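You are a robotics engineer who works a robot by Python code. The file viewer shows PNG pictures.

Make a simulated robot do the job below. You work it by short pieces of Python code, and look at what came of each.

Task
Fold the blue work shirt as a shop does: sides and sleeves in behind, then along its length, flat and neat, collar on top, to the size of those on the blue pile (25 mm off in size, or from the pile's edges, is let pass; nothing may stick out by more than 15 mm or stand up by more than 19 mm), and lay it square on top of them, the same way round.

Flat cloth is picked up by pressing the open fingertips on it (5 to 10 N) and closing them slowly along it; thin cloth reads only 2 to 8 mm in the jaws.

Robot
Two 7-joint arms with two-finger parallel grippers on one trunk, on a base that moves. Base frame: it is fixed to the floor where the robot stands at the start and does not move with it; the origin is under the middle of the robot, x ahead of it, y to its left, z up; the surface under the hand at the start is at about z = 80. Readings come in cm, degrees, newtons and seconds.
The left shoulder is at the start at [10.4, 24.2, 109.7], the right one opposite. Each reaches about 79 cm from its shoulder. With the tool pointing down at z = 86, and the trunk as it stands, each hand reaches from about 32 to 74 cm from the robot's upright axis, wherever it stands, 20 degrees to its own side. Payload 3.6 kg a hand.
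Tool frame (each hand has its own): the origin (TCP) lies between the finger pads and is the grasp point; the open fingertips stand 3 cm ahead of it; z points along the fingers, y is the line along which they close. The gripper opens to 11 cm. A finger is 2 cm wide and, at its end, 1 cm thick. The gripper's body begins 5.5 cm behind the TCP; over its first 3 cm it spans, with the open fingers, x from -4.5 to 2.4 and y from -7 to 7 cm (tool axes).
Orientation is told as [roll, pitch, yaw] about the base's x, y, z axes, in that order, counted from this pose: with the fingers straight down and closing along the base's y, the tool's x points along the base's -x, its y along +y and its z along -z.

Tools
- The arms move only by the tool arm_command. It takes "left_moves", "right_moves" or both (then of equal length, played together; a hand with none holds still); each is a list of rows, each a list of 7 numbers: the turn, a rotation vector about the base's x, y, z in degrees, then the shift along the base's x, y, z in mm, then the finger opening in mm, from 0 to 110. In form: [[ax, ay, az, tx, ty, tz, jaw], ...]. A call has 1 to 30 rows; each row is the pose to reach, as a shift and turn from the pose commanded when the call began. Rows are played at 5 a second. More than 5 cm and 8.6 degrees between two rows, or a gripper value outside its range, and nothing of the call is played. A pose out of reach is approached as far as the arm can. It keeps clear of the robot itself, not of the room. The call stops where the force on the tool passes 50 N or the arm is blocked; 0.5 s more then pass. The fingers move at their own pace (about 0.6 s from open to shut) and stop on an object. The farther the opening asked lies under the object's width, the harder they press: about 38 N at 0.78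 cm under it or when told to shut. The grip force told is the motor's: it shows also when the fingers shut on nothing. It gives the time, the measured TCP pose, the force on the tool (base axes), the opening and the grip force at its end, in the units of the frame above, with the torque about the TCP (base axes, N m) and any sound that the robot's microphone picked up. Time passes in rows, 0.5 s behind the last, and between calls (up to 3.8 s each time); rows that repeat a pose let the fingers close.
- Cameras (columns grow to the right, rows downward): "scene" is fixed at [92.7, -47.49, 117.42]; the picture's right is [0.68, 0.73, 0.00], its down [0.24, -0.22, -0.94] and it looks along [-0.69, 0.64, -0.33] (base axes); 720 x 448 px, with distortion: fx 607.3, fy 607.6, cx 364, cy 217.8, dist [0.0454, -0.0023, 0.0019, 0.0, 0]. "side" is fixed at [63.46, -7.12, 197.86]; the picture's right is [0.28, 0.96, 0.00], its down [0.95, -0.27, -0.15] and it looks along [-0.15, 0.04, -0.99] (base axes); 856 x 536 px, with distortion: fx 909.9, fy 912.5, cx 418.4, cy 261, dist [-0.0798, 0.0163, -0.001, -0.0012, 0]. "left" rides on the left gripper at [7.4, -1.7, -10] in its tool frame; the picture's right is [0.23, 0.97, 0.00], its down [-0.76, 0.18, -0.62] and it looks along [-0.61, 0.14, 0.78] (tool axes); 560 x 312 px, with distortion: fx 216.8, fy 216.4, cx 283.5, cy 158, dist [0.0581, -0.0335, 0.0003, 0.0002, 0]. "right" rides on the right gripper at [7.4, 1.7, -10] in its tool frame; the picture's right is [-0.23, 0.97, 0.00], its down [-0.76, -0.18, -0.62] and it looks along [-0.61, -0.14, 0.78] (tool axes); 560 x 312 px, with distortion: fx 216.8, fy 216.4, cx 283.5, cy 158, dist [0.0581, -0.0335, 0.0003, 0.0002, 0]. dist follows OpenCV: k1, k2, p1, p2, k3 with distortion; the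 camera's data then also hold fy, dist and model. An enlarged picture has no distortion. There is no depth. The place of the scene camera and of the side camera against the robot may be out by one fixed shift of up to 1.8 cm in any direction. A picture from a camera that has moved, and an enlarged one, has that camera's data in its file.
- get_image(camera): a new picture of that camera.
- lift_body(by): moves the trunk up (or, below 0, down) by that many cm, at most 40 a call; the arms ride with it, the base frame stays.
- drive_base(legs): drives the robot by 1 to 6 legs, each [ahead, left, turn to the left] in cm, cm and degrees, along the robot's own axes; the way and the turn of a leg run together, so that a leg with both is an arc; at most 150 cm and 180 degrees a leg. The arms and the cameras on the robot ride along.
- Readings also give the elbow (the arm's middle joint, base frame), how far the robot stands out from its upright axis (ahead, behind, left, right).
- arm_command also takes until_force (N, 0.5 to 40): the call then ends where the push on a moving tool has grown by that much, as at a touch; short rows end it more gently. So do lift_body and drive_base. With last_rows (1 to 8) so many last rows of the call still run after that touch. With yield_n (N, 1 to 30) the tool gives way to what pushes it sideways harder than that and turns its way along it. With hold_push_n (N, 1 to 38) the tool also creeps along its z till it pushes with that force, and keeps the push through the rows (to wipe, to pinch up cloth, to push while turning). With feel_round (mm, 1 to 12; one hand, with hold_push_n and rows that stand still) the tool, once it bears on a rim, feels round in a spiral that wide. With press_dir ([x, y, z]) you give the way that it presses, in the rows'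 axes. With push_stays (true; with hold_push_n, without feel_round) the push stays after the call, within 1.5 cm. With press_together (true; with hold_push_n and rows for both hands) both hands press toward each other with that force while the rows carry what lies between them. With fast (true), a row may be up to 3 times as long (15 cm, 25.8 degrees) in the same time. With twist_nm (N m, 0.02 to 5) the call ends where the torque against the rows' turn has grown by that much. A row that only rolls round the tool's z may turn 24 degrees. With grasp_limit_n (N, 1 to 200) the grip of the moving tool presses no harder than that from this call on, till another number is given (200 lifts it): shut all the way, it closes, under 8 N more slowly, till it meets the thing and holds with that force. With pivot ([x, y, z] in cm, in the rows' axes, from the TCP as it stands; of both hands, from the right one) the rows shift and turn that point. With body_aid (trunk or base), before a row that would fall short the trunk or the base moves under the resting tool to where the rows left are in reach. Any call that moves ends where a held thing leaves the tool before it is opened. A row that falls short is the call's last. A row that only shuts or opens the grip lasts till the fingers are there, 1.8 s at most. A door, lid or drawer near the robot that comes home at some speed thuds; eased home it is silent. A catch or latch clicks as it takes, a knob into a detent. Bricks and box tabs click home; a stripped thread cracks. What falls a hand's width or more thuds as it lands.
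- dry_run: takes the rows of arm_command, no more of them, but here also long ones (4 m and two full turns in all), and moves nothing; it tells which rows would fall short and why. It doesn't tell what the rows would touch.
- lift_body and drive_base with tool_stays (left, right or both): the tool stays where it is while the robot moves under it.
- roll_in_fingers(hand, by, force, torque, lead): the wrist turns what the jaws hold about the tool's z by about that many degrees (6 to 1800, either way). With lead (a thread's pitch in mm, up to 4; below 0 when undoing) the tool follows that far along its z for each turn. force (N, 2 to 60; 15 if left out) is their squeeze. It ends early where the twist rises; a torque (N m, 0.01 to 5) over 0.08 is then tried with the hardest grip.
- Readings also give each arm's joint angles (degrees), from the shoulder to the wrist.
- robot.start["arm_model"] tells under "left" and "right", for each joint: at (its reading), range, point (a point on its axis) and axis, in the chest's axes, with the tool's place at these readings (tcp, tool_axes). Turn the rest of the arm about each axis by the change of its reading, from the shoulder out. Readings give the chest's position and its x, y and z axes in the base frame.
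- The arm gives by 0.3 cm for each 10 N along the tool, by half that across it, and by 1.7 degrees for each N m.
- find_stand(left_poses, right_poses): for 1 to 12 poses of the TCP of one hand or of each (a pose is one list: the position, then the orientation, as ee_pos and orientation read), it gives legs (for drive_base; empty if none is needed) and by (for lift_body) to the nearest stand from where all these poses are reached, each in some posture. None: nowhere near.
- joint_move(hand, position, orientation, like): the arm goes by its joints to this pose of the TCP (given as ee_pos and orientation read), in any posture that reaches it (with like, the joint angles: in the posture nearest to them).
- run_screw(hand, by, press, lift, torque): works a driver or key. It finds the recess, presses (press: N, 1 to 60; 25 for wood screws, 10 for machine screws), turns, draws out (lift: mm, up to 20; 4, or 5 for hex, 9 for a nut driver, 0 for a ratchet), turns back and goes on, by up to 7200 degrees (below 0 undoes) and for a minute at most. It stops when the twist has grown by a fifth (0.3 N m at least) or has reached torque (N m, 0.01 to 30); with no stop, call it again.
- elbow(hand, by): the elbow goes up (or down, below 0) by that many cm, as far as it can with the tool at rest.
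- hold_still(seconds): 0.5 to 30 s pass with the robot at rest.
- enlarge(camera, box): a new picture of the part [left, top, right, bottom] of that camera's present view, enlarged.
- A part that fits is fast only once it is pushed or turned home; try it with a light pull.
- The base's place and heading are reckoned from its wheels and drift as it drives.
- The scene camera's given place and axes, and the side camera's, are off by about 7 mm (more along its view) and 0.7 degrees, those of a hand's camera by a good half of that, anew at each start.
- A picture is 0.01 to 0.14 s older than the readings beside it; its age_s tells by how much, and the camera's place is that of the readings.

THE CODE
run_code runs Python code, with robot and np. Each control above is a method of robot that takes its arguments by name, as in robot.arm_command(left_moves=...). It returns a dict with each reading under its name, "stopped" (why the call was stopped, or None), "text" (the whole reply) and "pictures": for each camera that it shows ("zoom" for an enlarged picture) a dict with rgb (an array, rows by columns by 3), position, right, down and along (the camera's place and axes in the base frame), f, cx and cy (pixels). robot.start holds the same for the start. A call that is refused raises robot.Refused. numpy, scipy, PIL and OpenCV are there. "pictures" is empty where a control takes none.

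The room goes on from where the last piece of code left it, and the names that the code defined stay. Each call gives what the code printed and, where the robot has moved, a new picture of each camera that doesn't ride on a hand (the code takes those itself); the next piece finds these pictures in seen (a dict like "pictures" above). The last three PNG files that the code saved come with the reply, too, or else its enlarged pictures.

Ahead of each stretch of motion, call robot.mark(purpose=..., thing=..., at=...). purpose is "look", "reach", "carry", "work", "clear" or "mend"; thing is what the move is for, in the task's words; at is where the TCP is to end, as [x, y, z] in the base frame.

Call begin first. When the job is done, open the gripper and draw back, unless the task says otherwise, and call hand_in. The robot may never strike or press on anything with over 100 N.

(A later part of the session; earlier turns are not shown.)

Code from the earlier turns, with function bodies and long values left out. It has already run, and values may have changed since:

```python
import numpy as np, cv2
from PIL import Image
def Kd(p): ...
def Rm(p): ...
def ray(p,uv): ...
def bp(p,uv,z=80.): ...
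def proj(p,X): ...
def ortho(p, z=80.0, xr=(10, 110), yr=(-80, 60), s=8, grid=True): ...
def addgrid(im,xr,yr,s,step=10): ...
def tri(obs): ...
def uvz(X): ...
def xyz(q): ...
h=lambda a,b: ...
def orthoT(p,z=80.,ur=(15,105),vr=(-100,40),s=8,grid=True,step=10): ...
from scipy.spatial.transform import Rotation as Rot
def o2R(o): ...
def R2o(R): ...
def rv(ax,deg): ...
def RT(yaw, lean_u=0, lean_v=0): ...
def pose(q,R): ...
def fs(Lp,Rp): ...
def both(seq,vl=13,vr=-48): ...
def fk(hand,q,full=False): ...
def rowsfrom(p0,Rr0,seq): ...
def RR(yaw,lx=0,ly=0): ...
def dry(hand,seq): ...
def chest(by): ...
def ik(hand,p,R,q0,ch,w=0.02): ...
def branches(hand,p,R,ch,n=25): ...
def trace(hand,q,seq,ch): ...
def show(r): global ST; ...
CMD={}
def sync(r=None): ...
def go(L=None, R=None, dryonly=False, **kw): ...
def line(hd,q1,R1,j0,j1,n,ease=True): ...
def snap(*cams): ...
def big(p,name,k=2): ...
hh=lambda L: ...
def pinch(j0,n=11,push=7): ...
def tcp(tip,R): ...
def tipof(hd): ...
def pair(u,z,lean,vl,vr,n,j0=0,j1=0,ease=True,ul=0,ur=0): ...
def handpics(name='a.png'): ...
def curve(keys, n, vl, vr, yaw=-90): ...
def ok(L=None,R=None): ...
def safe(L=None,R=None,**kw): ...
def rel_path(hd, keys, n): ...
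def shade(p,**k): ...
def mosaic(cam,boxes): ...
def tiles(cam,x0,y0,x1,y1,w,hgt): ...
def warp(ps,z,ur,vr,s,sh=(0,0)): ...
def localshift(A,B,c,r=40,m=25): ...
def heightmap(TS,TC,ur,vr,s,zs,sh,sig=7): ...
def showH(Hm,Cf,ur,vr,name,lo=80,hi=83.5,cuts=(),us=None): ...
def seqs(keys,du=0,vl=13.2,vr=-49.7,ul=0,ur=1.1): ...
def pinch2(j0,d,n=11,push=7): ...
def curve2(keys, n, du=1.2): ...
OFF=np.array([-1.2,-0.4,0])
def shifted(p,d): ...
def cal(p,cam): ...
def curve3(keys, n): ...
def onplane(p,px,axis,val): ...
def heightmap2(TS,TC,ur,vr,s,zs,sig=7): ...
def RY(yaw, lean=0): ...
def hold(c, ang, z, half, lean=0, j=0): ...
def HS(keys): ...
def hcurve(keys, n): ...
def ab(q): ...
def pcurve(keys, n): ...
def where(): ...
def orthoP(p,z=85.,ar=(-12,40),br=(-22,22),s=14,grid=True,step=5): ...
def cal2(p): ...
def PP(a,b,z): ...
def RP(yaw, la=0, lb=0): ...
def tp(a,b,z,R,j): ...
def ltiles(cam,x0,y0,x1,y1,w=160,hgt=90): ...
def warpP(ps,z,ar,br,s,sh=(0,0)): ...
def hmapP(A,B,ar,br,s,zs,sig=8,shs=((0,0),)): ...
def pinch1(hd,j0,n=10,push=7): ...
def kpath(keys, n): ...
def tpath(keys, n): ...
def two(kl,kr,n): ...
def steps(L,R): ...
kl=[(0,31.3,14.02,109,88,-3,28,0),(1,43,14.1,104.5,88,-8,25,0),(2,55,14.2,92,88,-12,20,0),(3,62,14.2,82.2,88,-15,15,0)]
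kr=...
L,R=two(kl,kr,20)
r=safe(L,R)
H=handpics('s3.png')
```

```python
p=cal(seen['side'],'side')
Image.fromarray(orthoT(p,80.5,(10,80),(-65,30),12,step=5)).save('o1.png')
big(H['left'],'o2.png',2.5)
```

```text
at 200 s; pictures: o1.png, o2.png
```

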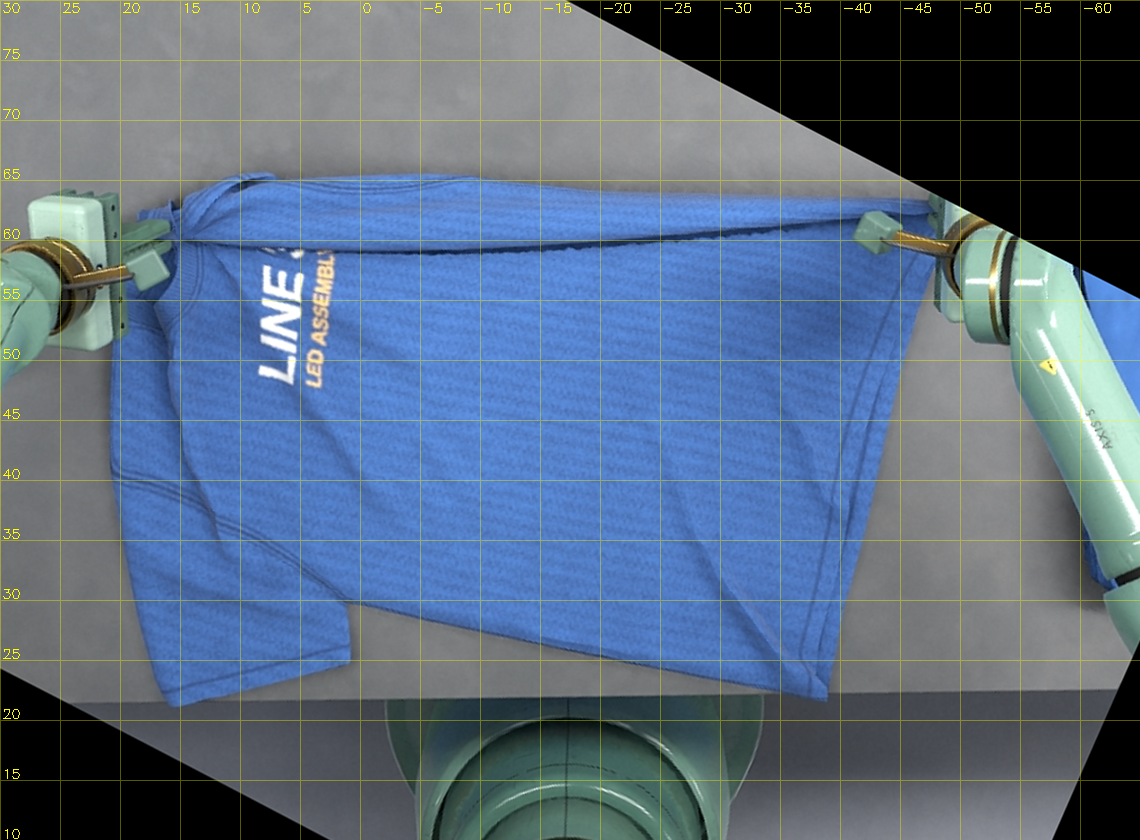

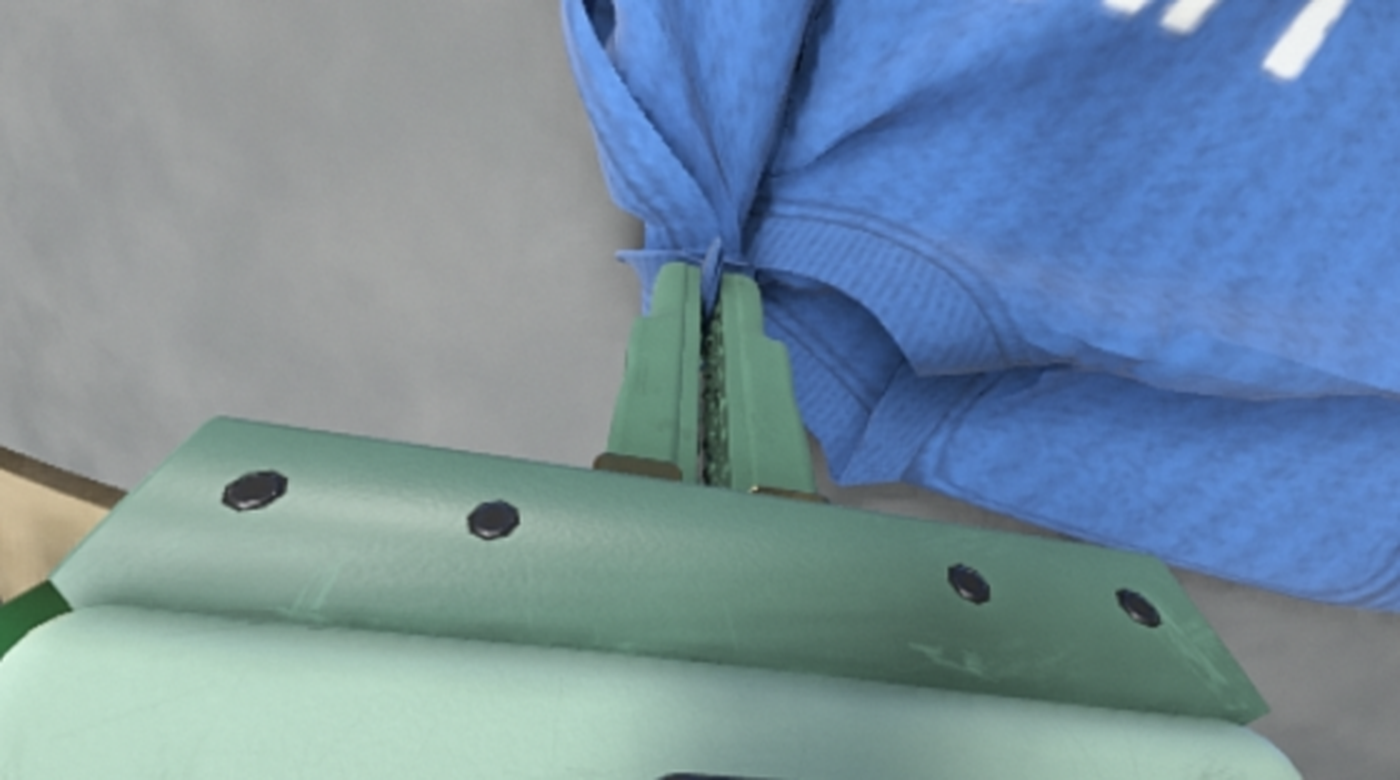

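```python
kl=[(0,62,14.2,82.2,88,-15,15,0),(1,62,14.0,82.2,88,-15,15,18),(2,62,14.3,82.6,88,-14,14,28),(3,61.5,16,85.5,86,-11,11,32),(4,60,17.5,90,80,-8,7,36)]
kr=[(0,62.5,-50.1,81.8,-90,-15,0,0),(1,62.5,-49.9,81.8,-90,-15,0,18),(2,62.5,-50.2,82.2,-90,-14,0,26),(3,62,-51.5,85.5,-90,-12,0,30),(4,59.5,-51,90,-91,-9,0,36)]
L,R=two(kl,kr,8); print(steps(L,R))
robot.mark(purpose='clear',thing='blue work shirt',at=[float(x) for x in xyz(R[-1][0])])
r=safe(L,R)
H=handpics('s3.png')
```

```text
[('left', np.float64(2.7), np.float64(4.29)), ('right', np.float64(2.88), np.float64(1.78))]
stopped None clock 203.2
left uvz [59.51 17.8  92.86] ori [-9.1, 5.6, 91.0] F [-0.36 -0.23 -0.3 ] gap 3.58 grip 0.0 q [ 103.   42. -120.   61.  132.  -70.  112.]
right uvz [ 59.02 -50.96  93.01] ori [9.1, 0.0, -79.1] F [-0.28 -0.35  1.3 ] gap 3.61 grip 0.1 q [  97.   40. -105.   67. -111.   79.  -85.]
base [ -2.47 -17.6 ] 11.2 chest [5.96, -16.97, 120.31]
at 203 s; pictures: scene, side, s3.png
```

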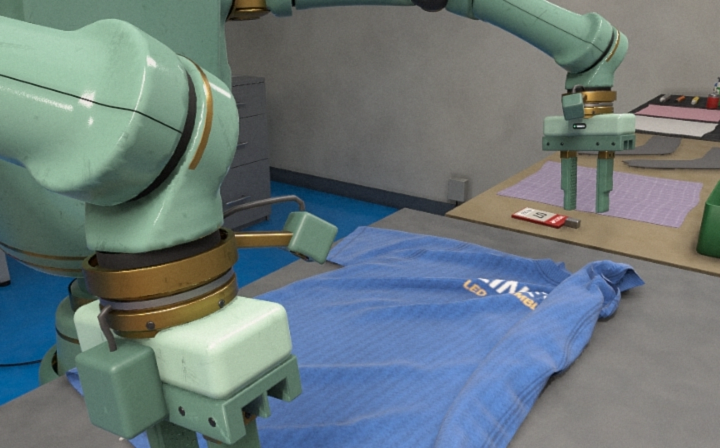

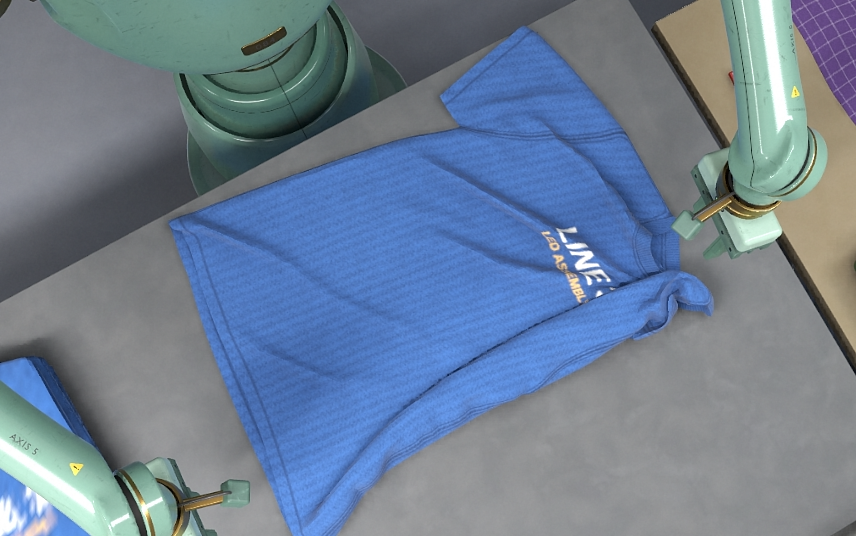

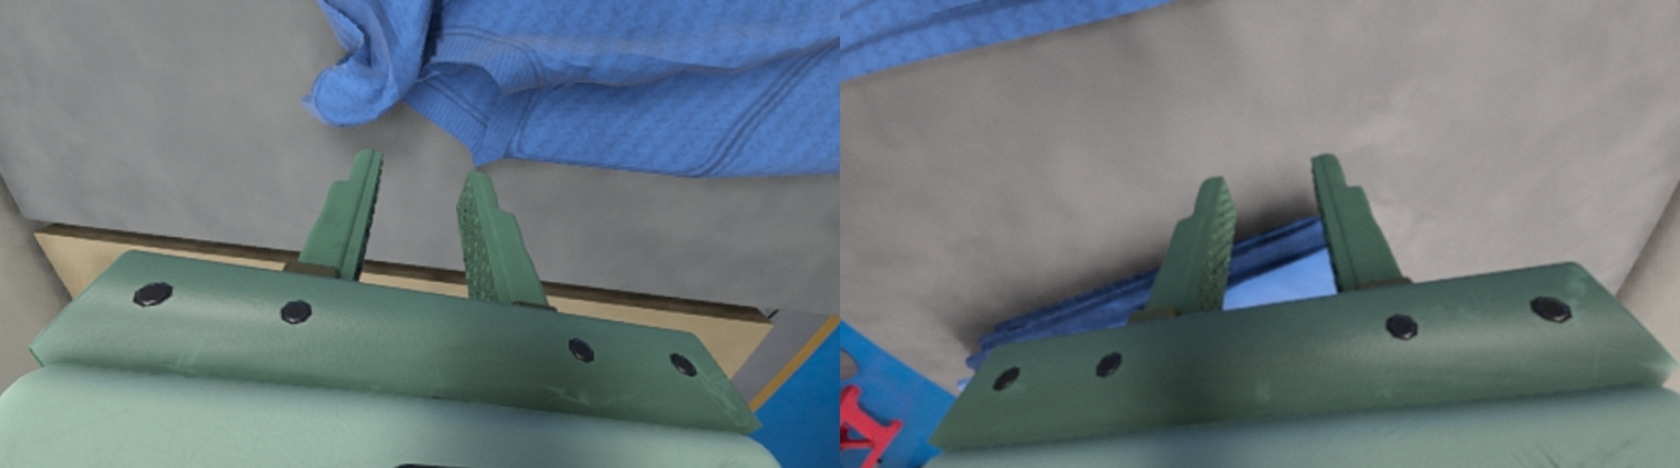

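```python
p=cal(seen['side'],'side')
Image.fromarray(orthoT(p,80.5,(15,75),(-55,30),14,step=5)).save('o1.png')
a=orthoT(H['left'],80.5,(30,72),(-5,30),20,step=5)
b=orthoT(p,80.5,(30,72),(-5,30),20,step=5)
Image.fromarray(np.hstack([a,b])).save('o2.png')
z=robot.enlarge(camera='scene',box=[500,230,670,350])['pictures']['zoom']; Image.fromarray(z['rgb']).save('o3.png')
```

```text
at 203 s; pictures: o1.png, o2.png, o3.png
```

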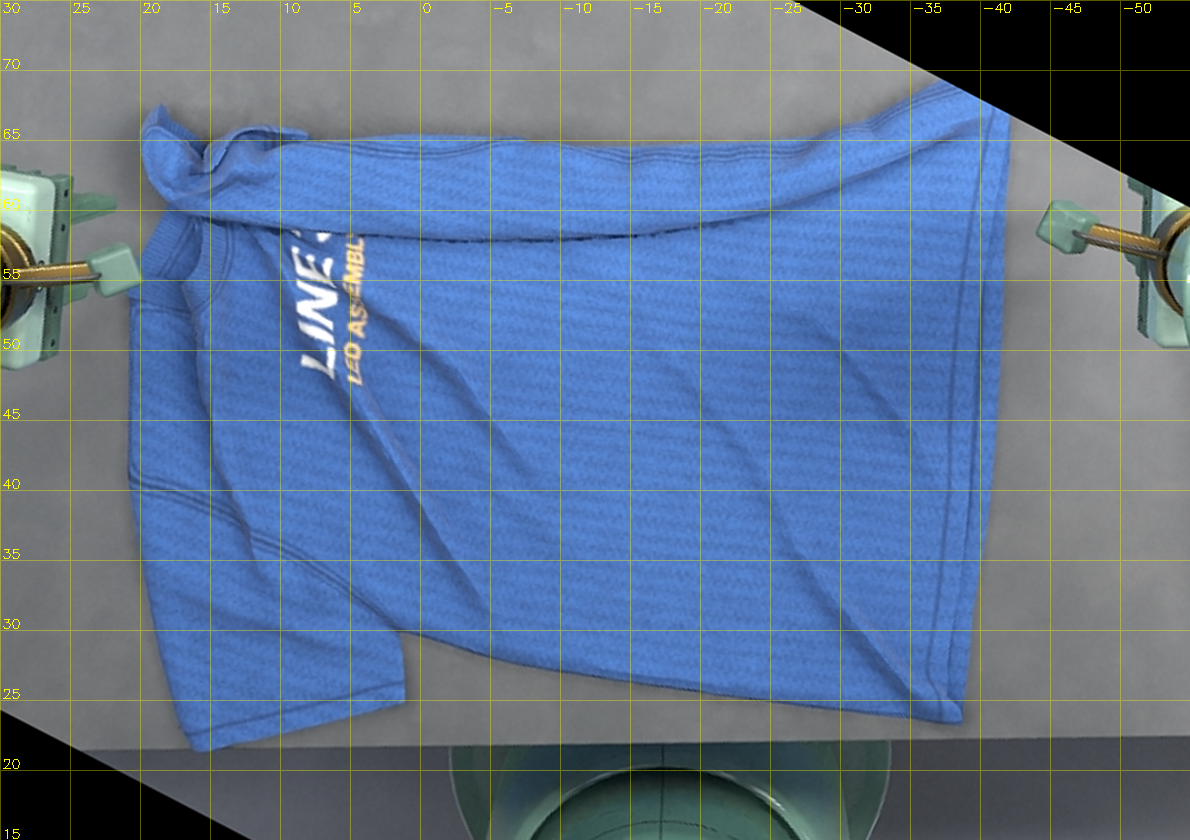

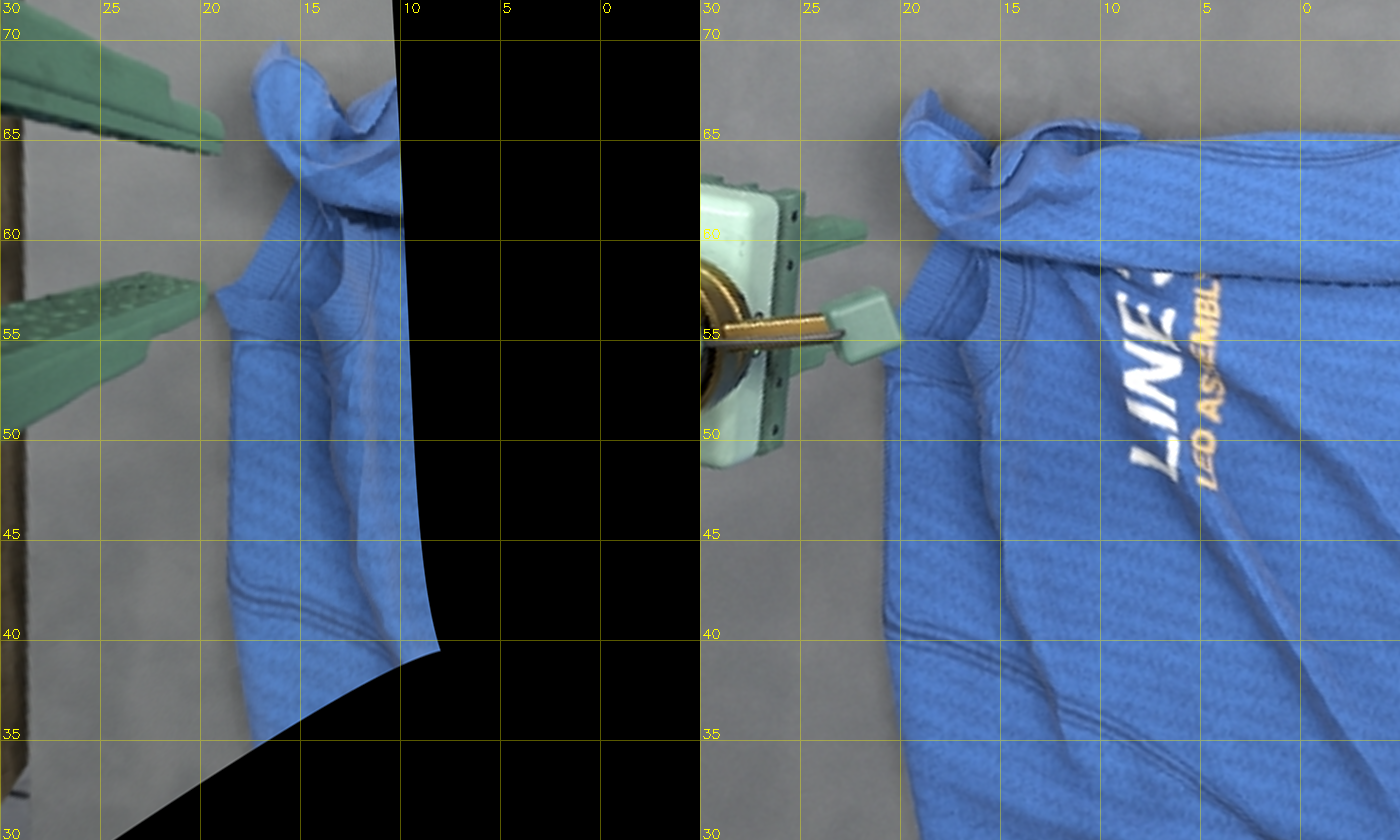

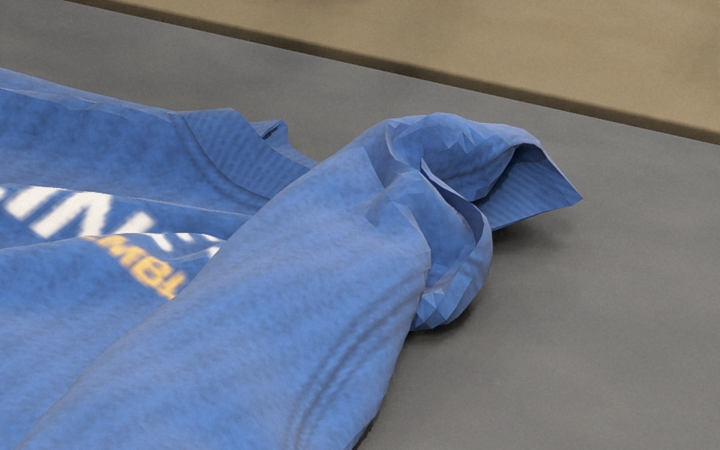

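```python
kl=[(0,60,17.5,90,80,-8,7,36),(1,56.5,17.2,91,18,-5,4,42),(2,53,16.7,90,-44,-2,1,47),(3,50.8,16.2,87,-106,0,0,50)]
kr=[(0,59.5,-51,90,-91,-9,0,36),(1,51,-47,91,-93,-6,0,42),(2,41.5,-42.5,90,-95.5,-2,0,47),(3,36.4,-39.9,87,-97.5,0,0,50)]
L,R=two(kl,kr,23); print(steps(L,R))
robot.mark(purpose='reach',thing='blue work shirt',at=[float(x) for x in xyz(L[-1][0])])
r=safe(L,R)
H=snap('left','right')
a=orthoT(H['left'],80.4,(35,68),(0,28),24,step=5)
b=orthoT(H['right'],80.4,(18,51),(-55,-27),24,step=5)
Image.fromarray(np.hstack([a,b])).save('o2.png')
```

```text
[('left', np.float64(0.56), np.float64(8.09)), ('right', np.float64(1.48), np.float64(0.68))]
NOT RUN: left hand would fall short: row 23 (row 23: joint 2, 7 at its end (1 is at the shoulder); short by 0.2 cm and 76.0 degrees; another posture of the arm reaches the last pose; with body_aid the robot looks for a place from which the rows are in reach)
at 203 s; pictures: scene, side, o2.png
```

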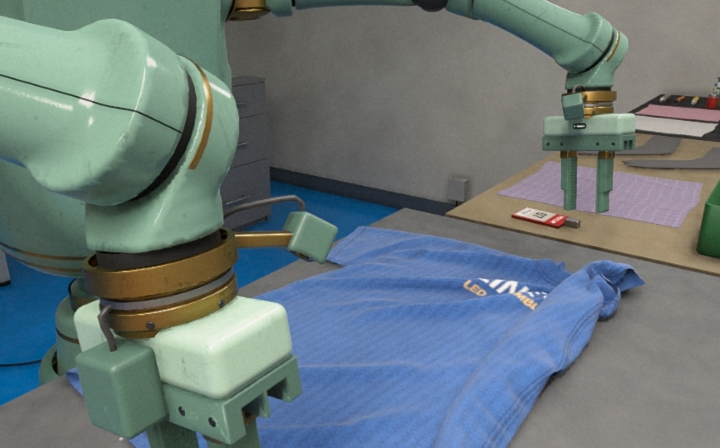

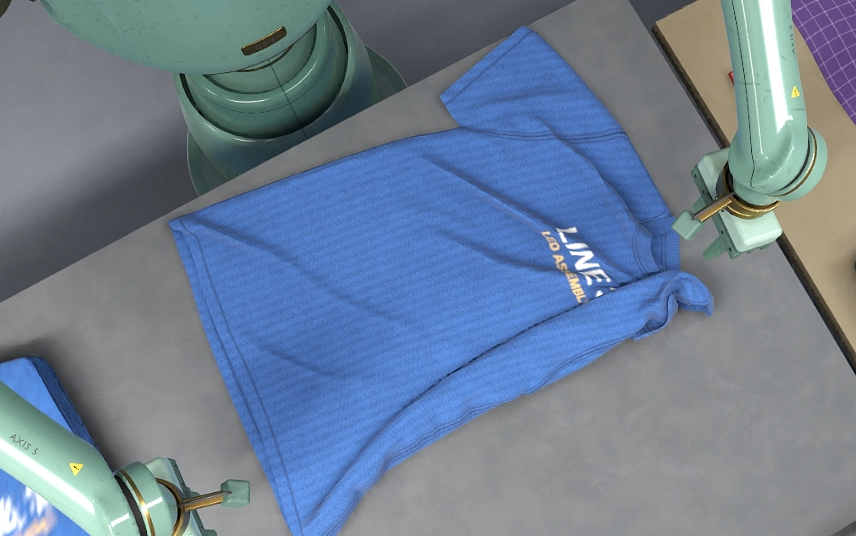

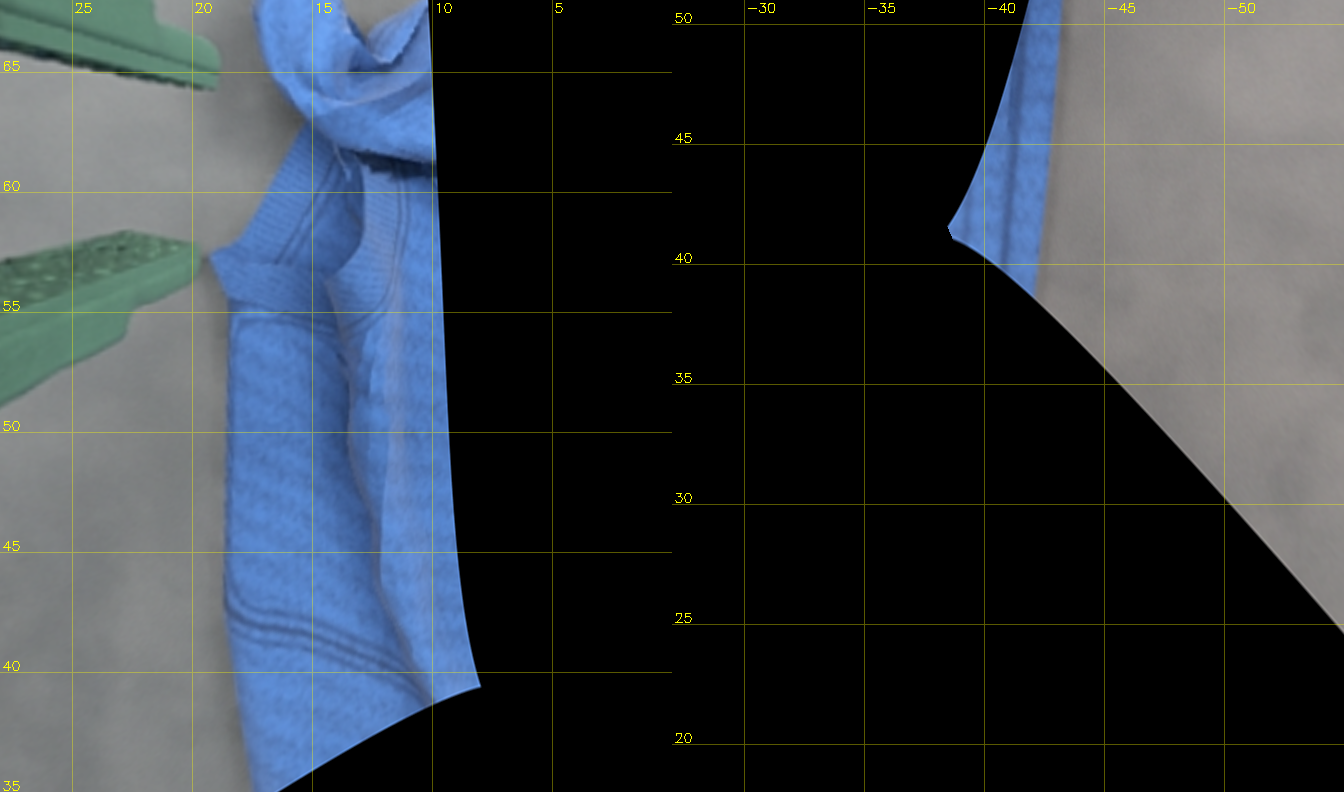

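```python
kl=[(0,60,17.5,90,80,-8,7,36),(1,56.5,17.2,91,21.7,-5,4,42),(2,53,16.7,90,-36.7,-2,1,47),(3,50.8,16.2,87,-95,0,0,50)]
L,R=two(kl,kr,22); print(steps(L,R))
robot.mark(purpose='reach',thing='blue work shirt',at=[float(x) for x in xyz(L[-1][0])])
r=safe(L,R)
H=snap('left','right')
a=orthoT(H['left'],80.4,(35,68),(0,28),24,step=5)
b=orthoT(H['right'],80.4,(18,51),(-55,-27),24,step=5)
Image.fromarray(np.hstack([a,b])).save('o2.png')
```

```text
[('left', np.float64(0.58), np.float64(7.97)), ('right', np.float64(1.55), np.float64(0.71))]
stopped None clock 208.3
left uvz [50.77 16.14 89.99] ori [0.0, 0.2, -83.1] F [-0.51  0.    0.  ] gap 4.87 grip 0.0 q [  92.   52. -103.   84.  113.  -87.  -36.]
right uvz [ 36.4  -39.85  90.03] ori [0.1, -0.3, -85.5] F [-0.53 -0.09  0.  ] gap 4.82 grip 0.2 q [  96.   51. -111.  122. -128.   86.  -35.]
base [ -2.47 -17.6 ] 11.2 chest [5.96, -16.98, 120.35]
at 208 s; pictures: scene, side, o2.png
```

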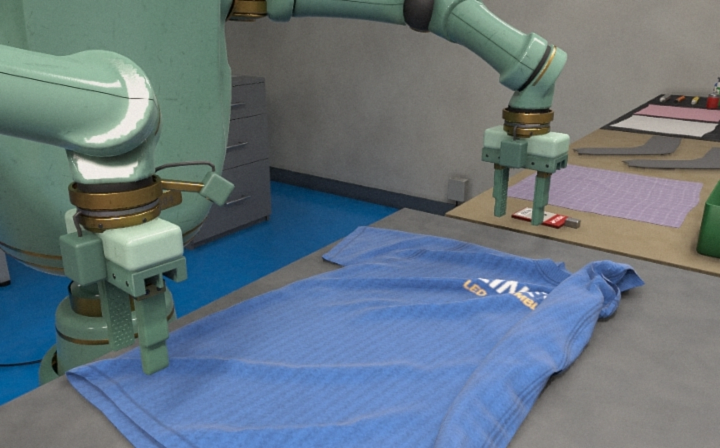

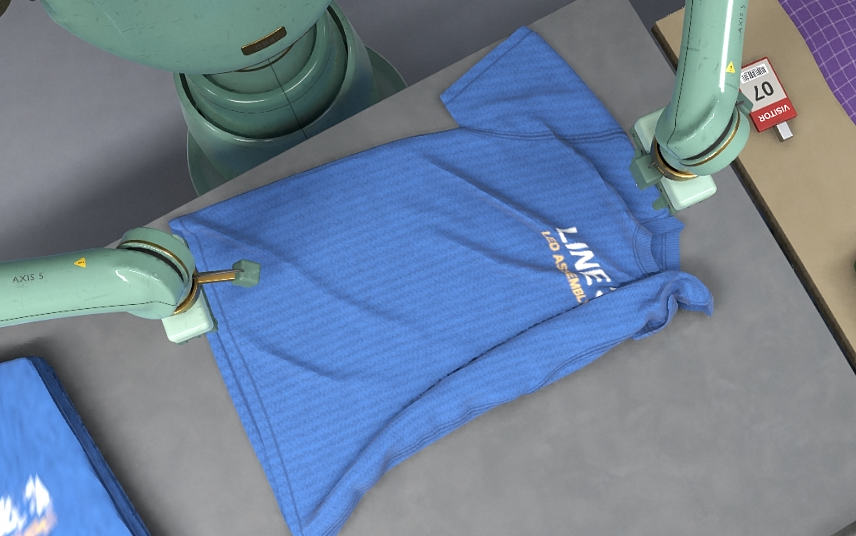

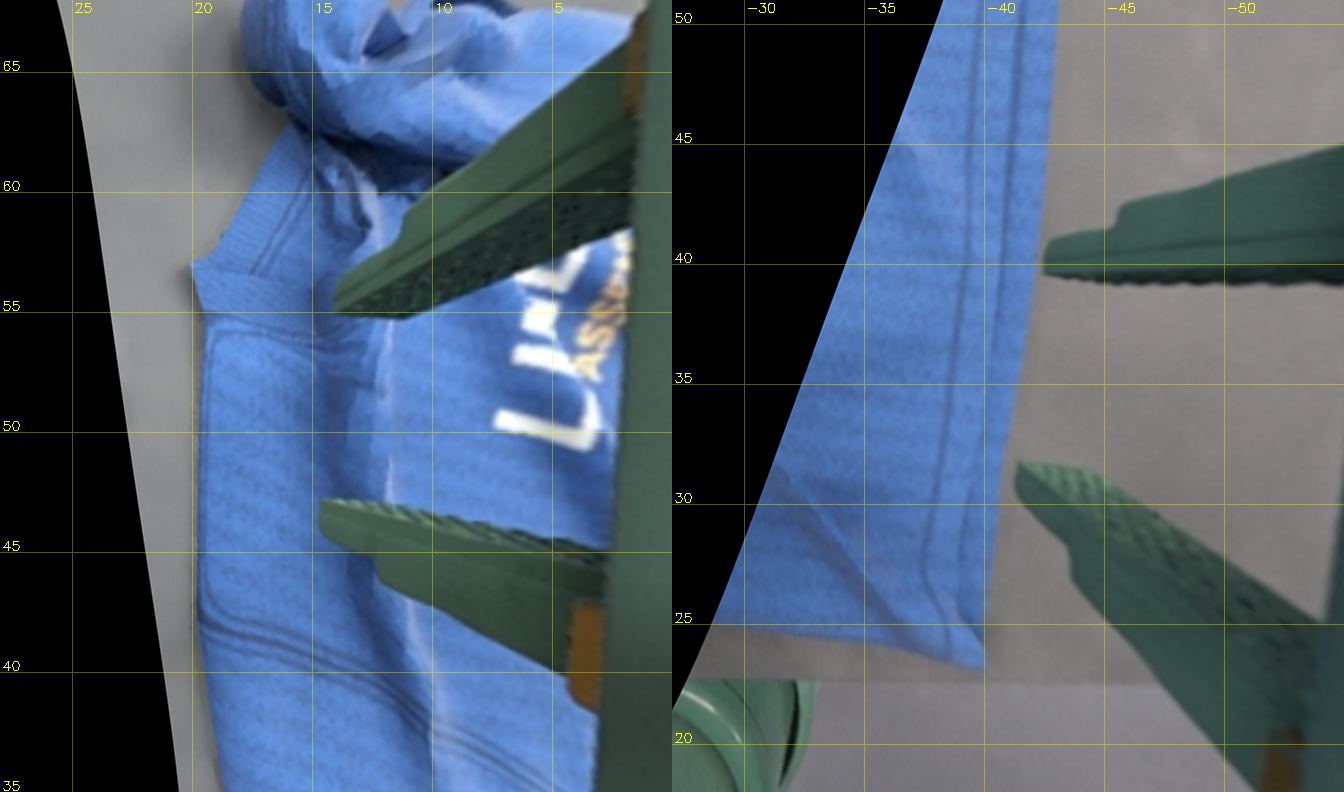

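```python
kl=[(0,50.8,16.2,87,-95,0,0,50),(1,50.6,17.05,83,-97,0,0,50),(2,50.6,17.1,80.6,-97.5,0,0,50)]
kr=[(0,36.4,-39.9,87,-97.5,0,0,50),(1,34.9,-39.05,83,-97.5,0,0,50),(2,34.8,-39.0,80.6,-97.5,0,0,50)]
L,R=two(kl,kr,5); print(steps(L,R))
robot.mark(purpose='reach',thing='blue work shirt',at=[float(x) for x in xyz(L[-1][0])])
r=safe(L,R)
def pinchw(j0,w=4,n=11,push=7):
    js=[j0]*w+list(np.linspace(j0,0,n+1)[1:])+[0]
    rows=[[0,0,0,0,0,0,float(j)] for j in js]
    r=robot.arm_command(left_moves=rows,right_moves=rows,hold_push_n=push); show(r); sync(r); return r
robot.mark(purpose='work',thing='blue work shirt',at=[float(x) for x in xyz(L[-1][0])])
r=pinchw(50)
H=handpics('s3.png')
```

```text
[('left', np.float64(1.87), np.float64(1.02)), ('right', np.float64(2.05), np.float64(0.0))]
stopped None clock 210.4
left uvz [50.53 17.04 83.55] ori [0.1, -0.2, -85.5] F [-0.22 -0.06  0.1 ] gap 4.87 grip 0.0 q [  86.   50. -104.   79.  108.  -77.  -44.]
right uvz [ 34.87 -38.97  83.58] ori [0.1, -0.3, -85.5] F [-0.61  0.02  0.3 ] gap 4.82 grip 0.2 q [  87.   48. -113.  119. -135.   80.  -29.]
base [ -2.47 -17.6 ] 11.2 chest [5.99, -16.96, 120.23]
stopped None clock 220.6
left uvz [50.56 17.03 83.01] ori [0.5, 0.0, -85.6] F [ 0.37 -0.18  6.  ] gap 0.36 grip 37.7 q [  85.   50. -104.   78.  108.  -76.  -45.]
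right uvz [ 34.85 -38.94  82.92] ori [0.1, 0.0, -85.9] F [-1.31 -1.36 10.  ] gap 0.56 grip 4.7 q [  86.   48. -113.  118. -136.   79.  -28.]
base [ -2.47 -17.6 ] 11.2 chest [5.91, -17.01, 120.26]
at 221 s; pictures: scene, side, s3.png
```

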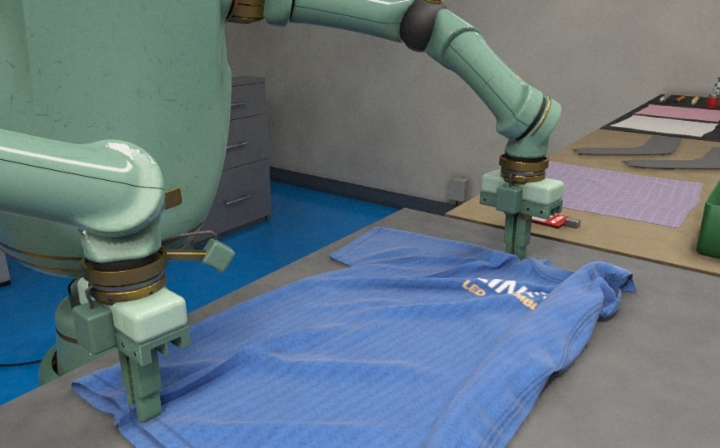

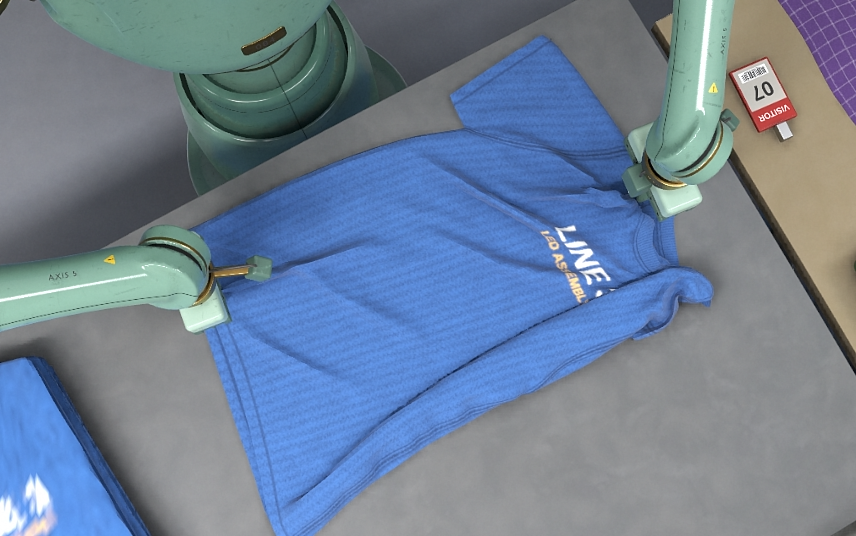

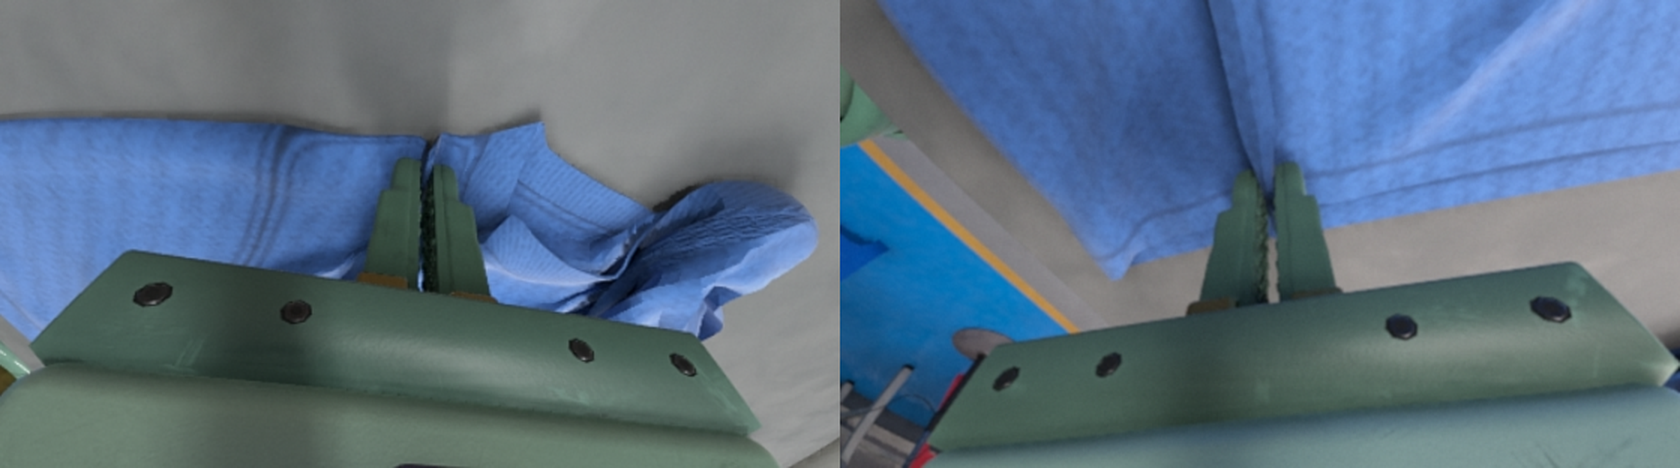

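```python
print(ST['text'])
l0,r0=tipof('left'),tipof('right'); print(l0,r0)
def lift(ul,zt,vl,vr,lean,lvr=0,n=24):
    kl=[(0,*l0,-97.5,0,0,0),(1,l0[0]-.5,l0[1]+0.3,86,-97,-1,0,0),(2,(l0[0]+ul)/2,vl+1.0,103,-94,lean*.45,0,0),(3.2,ul,vl,zt,-90,lean,0,0)]
    kr=[(0,*r0,-97.5,0,0,0),(1,r0[0]+.5,r0[1]-2.2,86,-97,-1,0,0),(2,(r0[0]+ul)/2,vr+1.6,103,-94,lean*.45,lvr*.45,0),(3.2,ul,vr,zt,-90,lean,lvr,0)]
    return two(kl,kr,n)
for ul in [36,40,44]:
  for lean in [-15,-24]:
    L,R=lift(ul,131.5,15,-47,lean); print(ul,lean,steps(L,R),ok(L,R))
```

```text
clock: 220.6
left_ee_pos: [46.01, 27.01, 83.01]
left_orientation: [0.5, 0.0, -85.6]
left_contact_force: [0.4, -0.1, 6.0]
left_mean force: [-0.29, 0.0, 6.7]
left_wrist_torque: [0.05, -0.06, 0.0]
left_finger_gap: 0.36
left_grip_force: 37.7
left_joint angles: [84.7, 49.7, -103.8, 78.0, 107.5, -76.4, -44.8]
left_elbow: [20.3, 32.8, 114.32]
right_ee_pos: [42.08, -30.99, 82.92]
right_orientation: [0.1, 0.0, -85.9]
right_contact_force: [-1.0, -1.6, 10.0]
right_mean force: [-0.39, 0.1, 6.47]
right_wrist_torque: [-0.07, 0.04, -0.01]
right_finger_gap: 0.56
right_grip_force: 4.7
right_joint angles: [86.1, 47.7, -112.9, 118.2, -135.8, 79.1, -28.5]
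right_elbow: [38.5, -56.9, 114.28]
left joints allow a turn about the tool's z of: [130.0, -230.0]
right joints allow a turn about the tool's z of: [230.0, -160.0]
trunk travel left (down, up): [-31.7, 44.7]
robot x, y, heading: [1.18, -17.73, 11.2]
stands out: [58.0, 30.0, 53.0, 53.0]
chest position: [5.91, -17.01, 120.26]
chest axes: [[0.9728, 0.1895, -0.1334], [-0.1912, 0.9815, 0.0001], [0.131, 0.0254, 0.9911]]
[50.59 17.03 80.01] [ 34.86 -38.94  79.92]
36 -15 [('left', np.float64(3.69), np.float64(1.09)), ('right', np.float64(3.6), np.float64(1.09))] left hand would fall short: row 23, 24 (row 23: joint 1, 5 at its end (1 is at the shoulder); short by 1.6 cm and 0.0 degrees; another posture of the arm reaches the last pose; with body_aid the robot looks for a place from which the rows are in reach)
36 -24 [('left', np.float64(3.67), np.float64(1.73)), ('right', np.float64(3.58), np.float64(1.73))] every row is in reach
40 -15 [('left', np.float64(3.65), np.float64(1.09)), ('right', np.float64(3.6), np.float64(1.09))] left hand would fall short: row 24 (row 24: joint 1, 5 at its end (1 is at the shoulder); short by 2.3 cm and 0.0 degrees; another posture of the arm reaches the last pose; with body_aid the robot looks for a place from which the rows are in reach)
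40 -24 [('left', np.float64(3.63), np.float64(1.73)), ('right', np.float64(3.58), np.float64(1.73))] every row is in reach
44 -15 [('left', np.float64(3.62), np.float64(1.09)), ('right', np.float64(3.62), np.float64(1.09))] every row is in reach
44 -24 [('left', np.float64(3.6), np.float64(1.73)), ('right', np.float64(3.6), np.float64(1.73))] every row is in reach
at 221 s; pictures: scene, side
```

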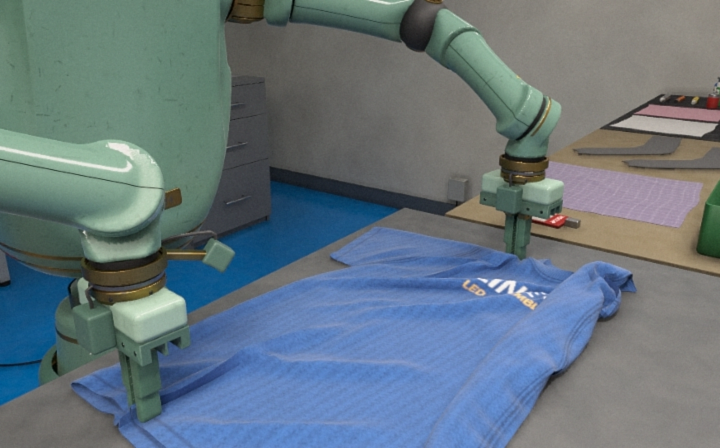

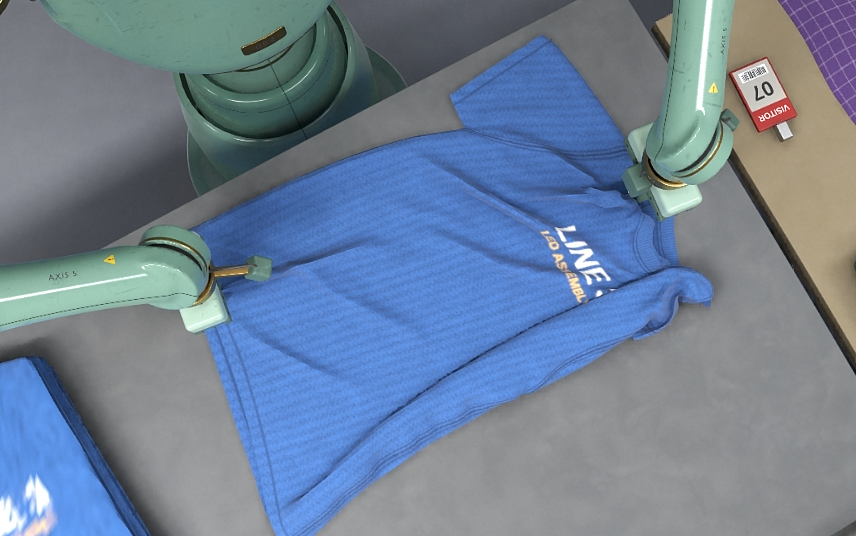

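```python
L,R=lift(40,131.5,15,-47,-22,n=24); print(steps(L,R))
robot.mark(purpose='work',thing='blue work shirt',at=[float(x) for x in xyz(L[-1][0])])
r=safe(L,R,grasp_limit_n=200)
H=handpics('s3.png')
```

```text
[('left', np.float64(3.64), np.float64(1.58)), ('right', np.float64(3.59), np.float64(1.58))]
stopped None clock 226.6
left uvz [ 38.93  15.02 134.03] ori [21.5, 0.0, -78.4] F [-0.32 -1.06 -0.5 ] gap 0.36 grip 38.3 q [ 154.   60.  -99.  101.  163. -138.    6.]
right uvz [ 38.94 -47.05 133.94] ori [21.8, 0.0, -78.1] F [-0.24 -0.15  1.6 ] gap 0.31 grip 37.9 q [ 152.   54.  -97.  102. -115.  132.  -90.]
base [ -2.47 -17.6 ] 11.2 chest [6.01, -16.96, 120.22]
at 227 s; pictures: scene, side, s3.png
```

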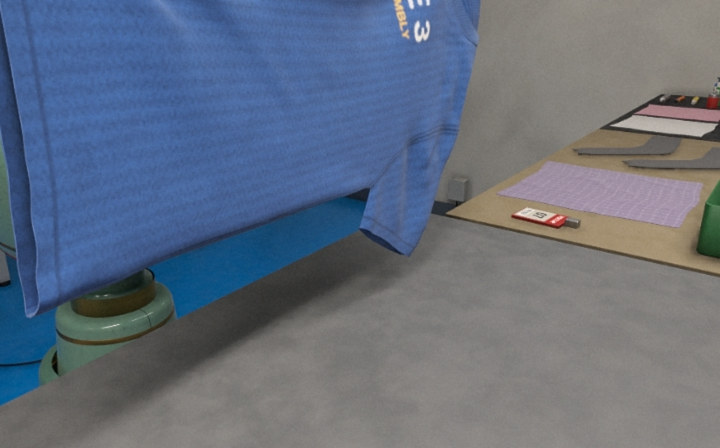

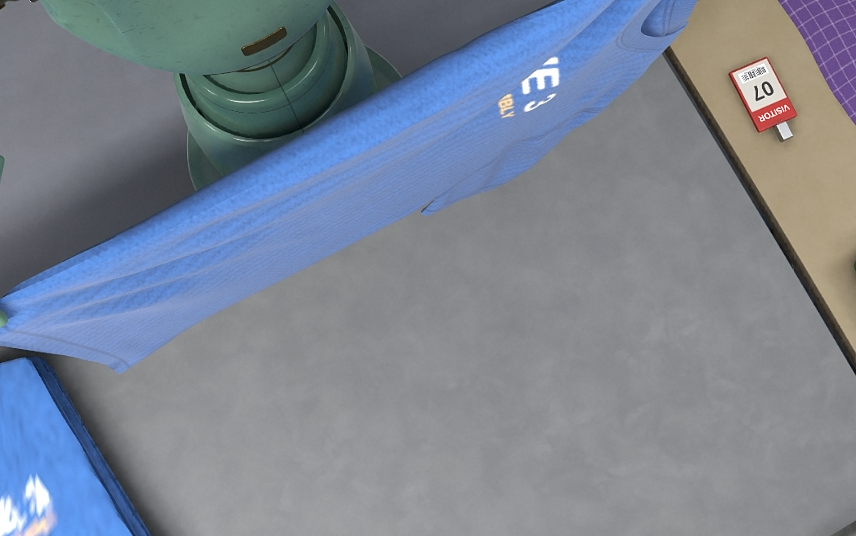

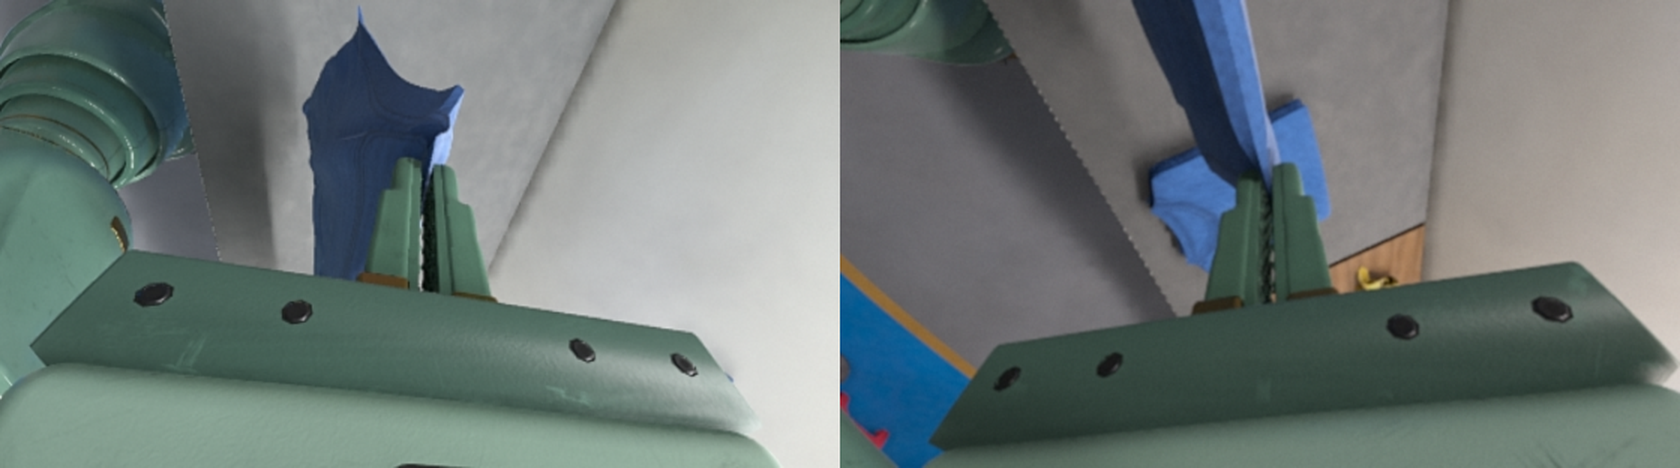

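```python
print(OFF)
def orthoW(p,u,vr,zr,s=12,step=5):
    zs=zr[1]-(np.arange(int((zr[1]-zr[0])*s))+.5)/s
    vs=vr[1]-(np.arange(int((vr[1]-vr[0])*s))+.5)/s
    Vv,Zz=np.meshgrid(vs,zs)
    uv=proj(p,xyz(np.c_[np.full(Zz.size,u),Vv.ravel(),Zz.ravel()]))
    im=cv2.remap(np.ascontiguousarray(p['rgb']),uv[:,0].reshape(Zz.shape).astype(np.float32),uv[:,1].reshape(Zz.shape).astype(np.float32),cv2.INTER_CUBIC)
    return addgrid(im,zr,vr,s,step)
DR=xyz((1.0,-1.4,0))-xyz((0,0,0))
def cal3(p,cam): return shifted(cal(p,cam),DR)
ps,pd=cal3(seen['scene'],'scene'),cal3(seen['side'],'side')
Image.fromarray(orthoW(ps,40,(-55,25),(75,125),16)).save('o1.png')
Image.fromarray(seen['scene']['rgb']).resize((1440,896),Image.LANCZOS).save('s1.png')
Image.fromarray(seen['side']['rgb']).resize((1712,1072),Image.LANCZOS).save('s2.png')
```

```text
[-1.2 -0.4  0. ]
at 227 s; pictures: o1.png, s1.png, s2.png
```

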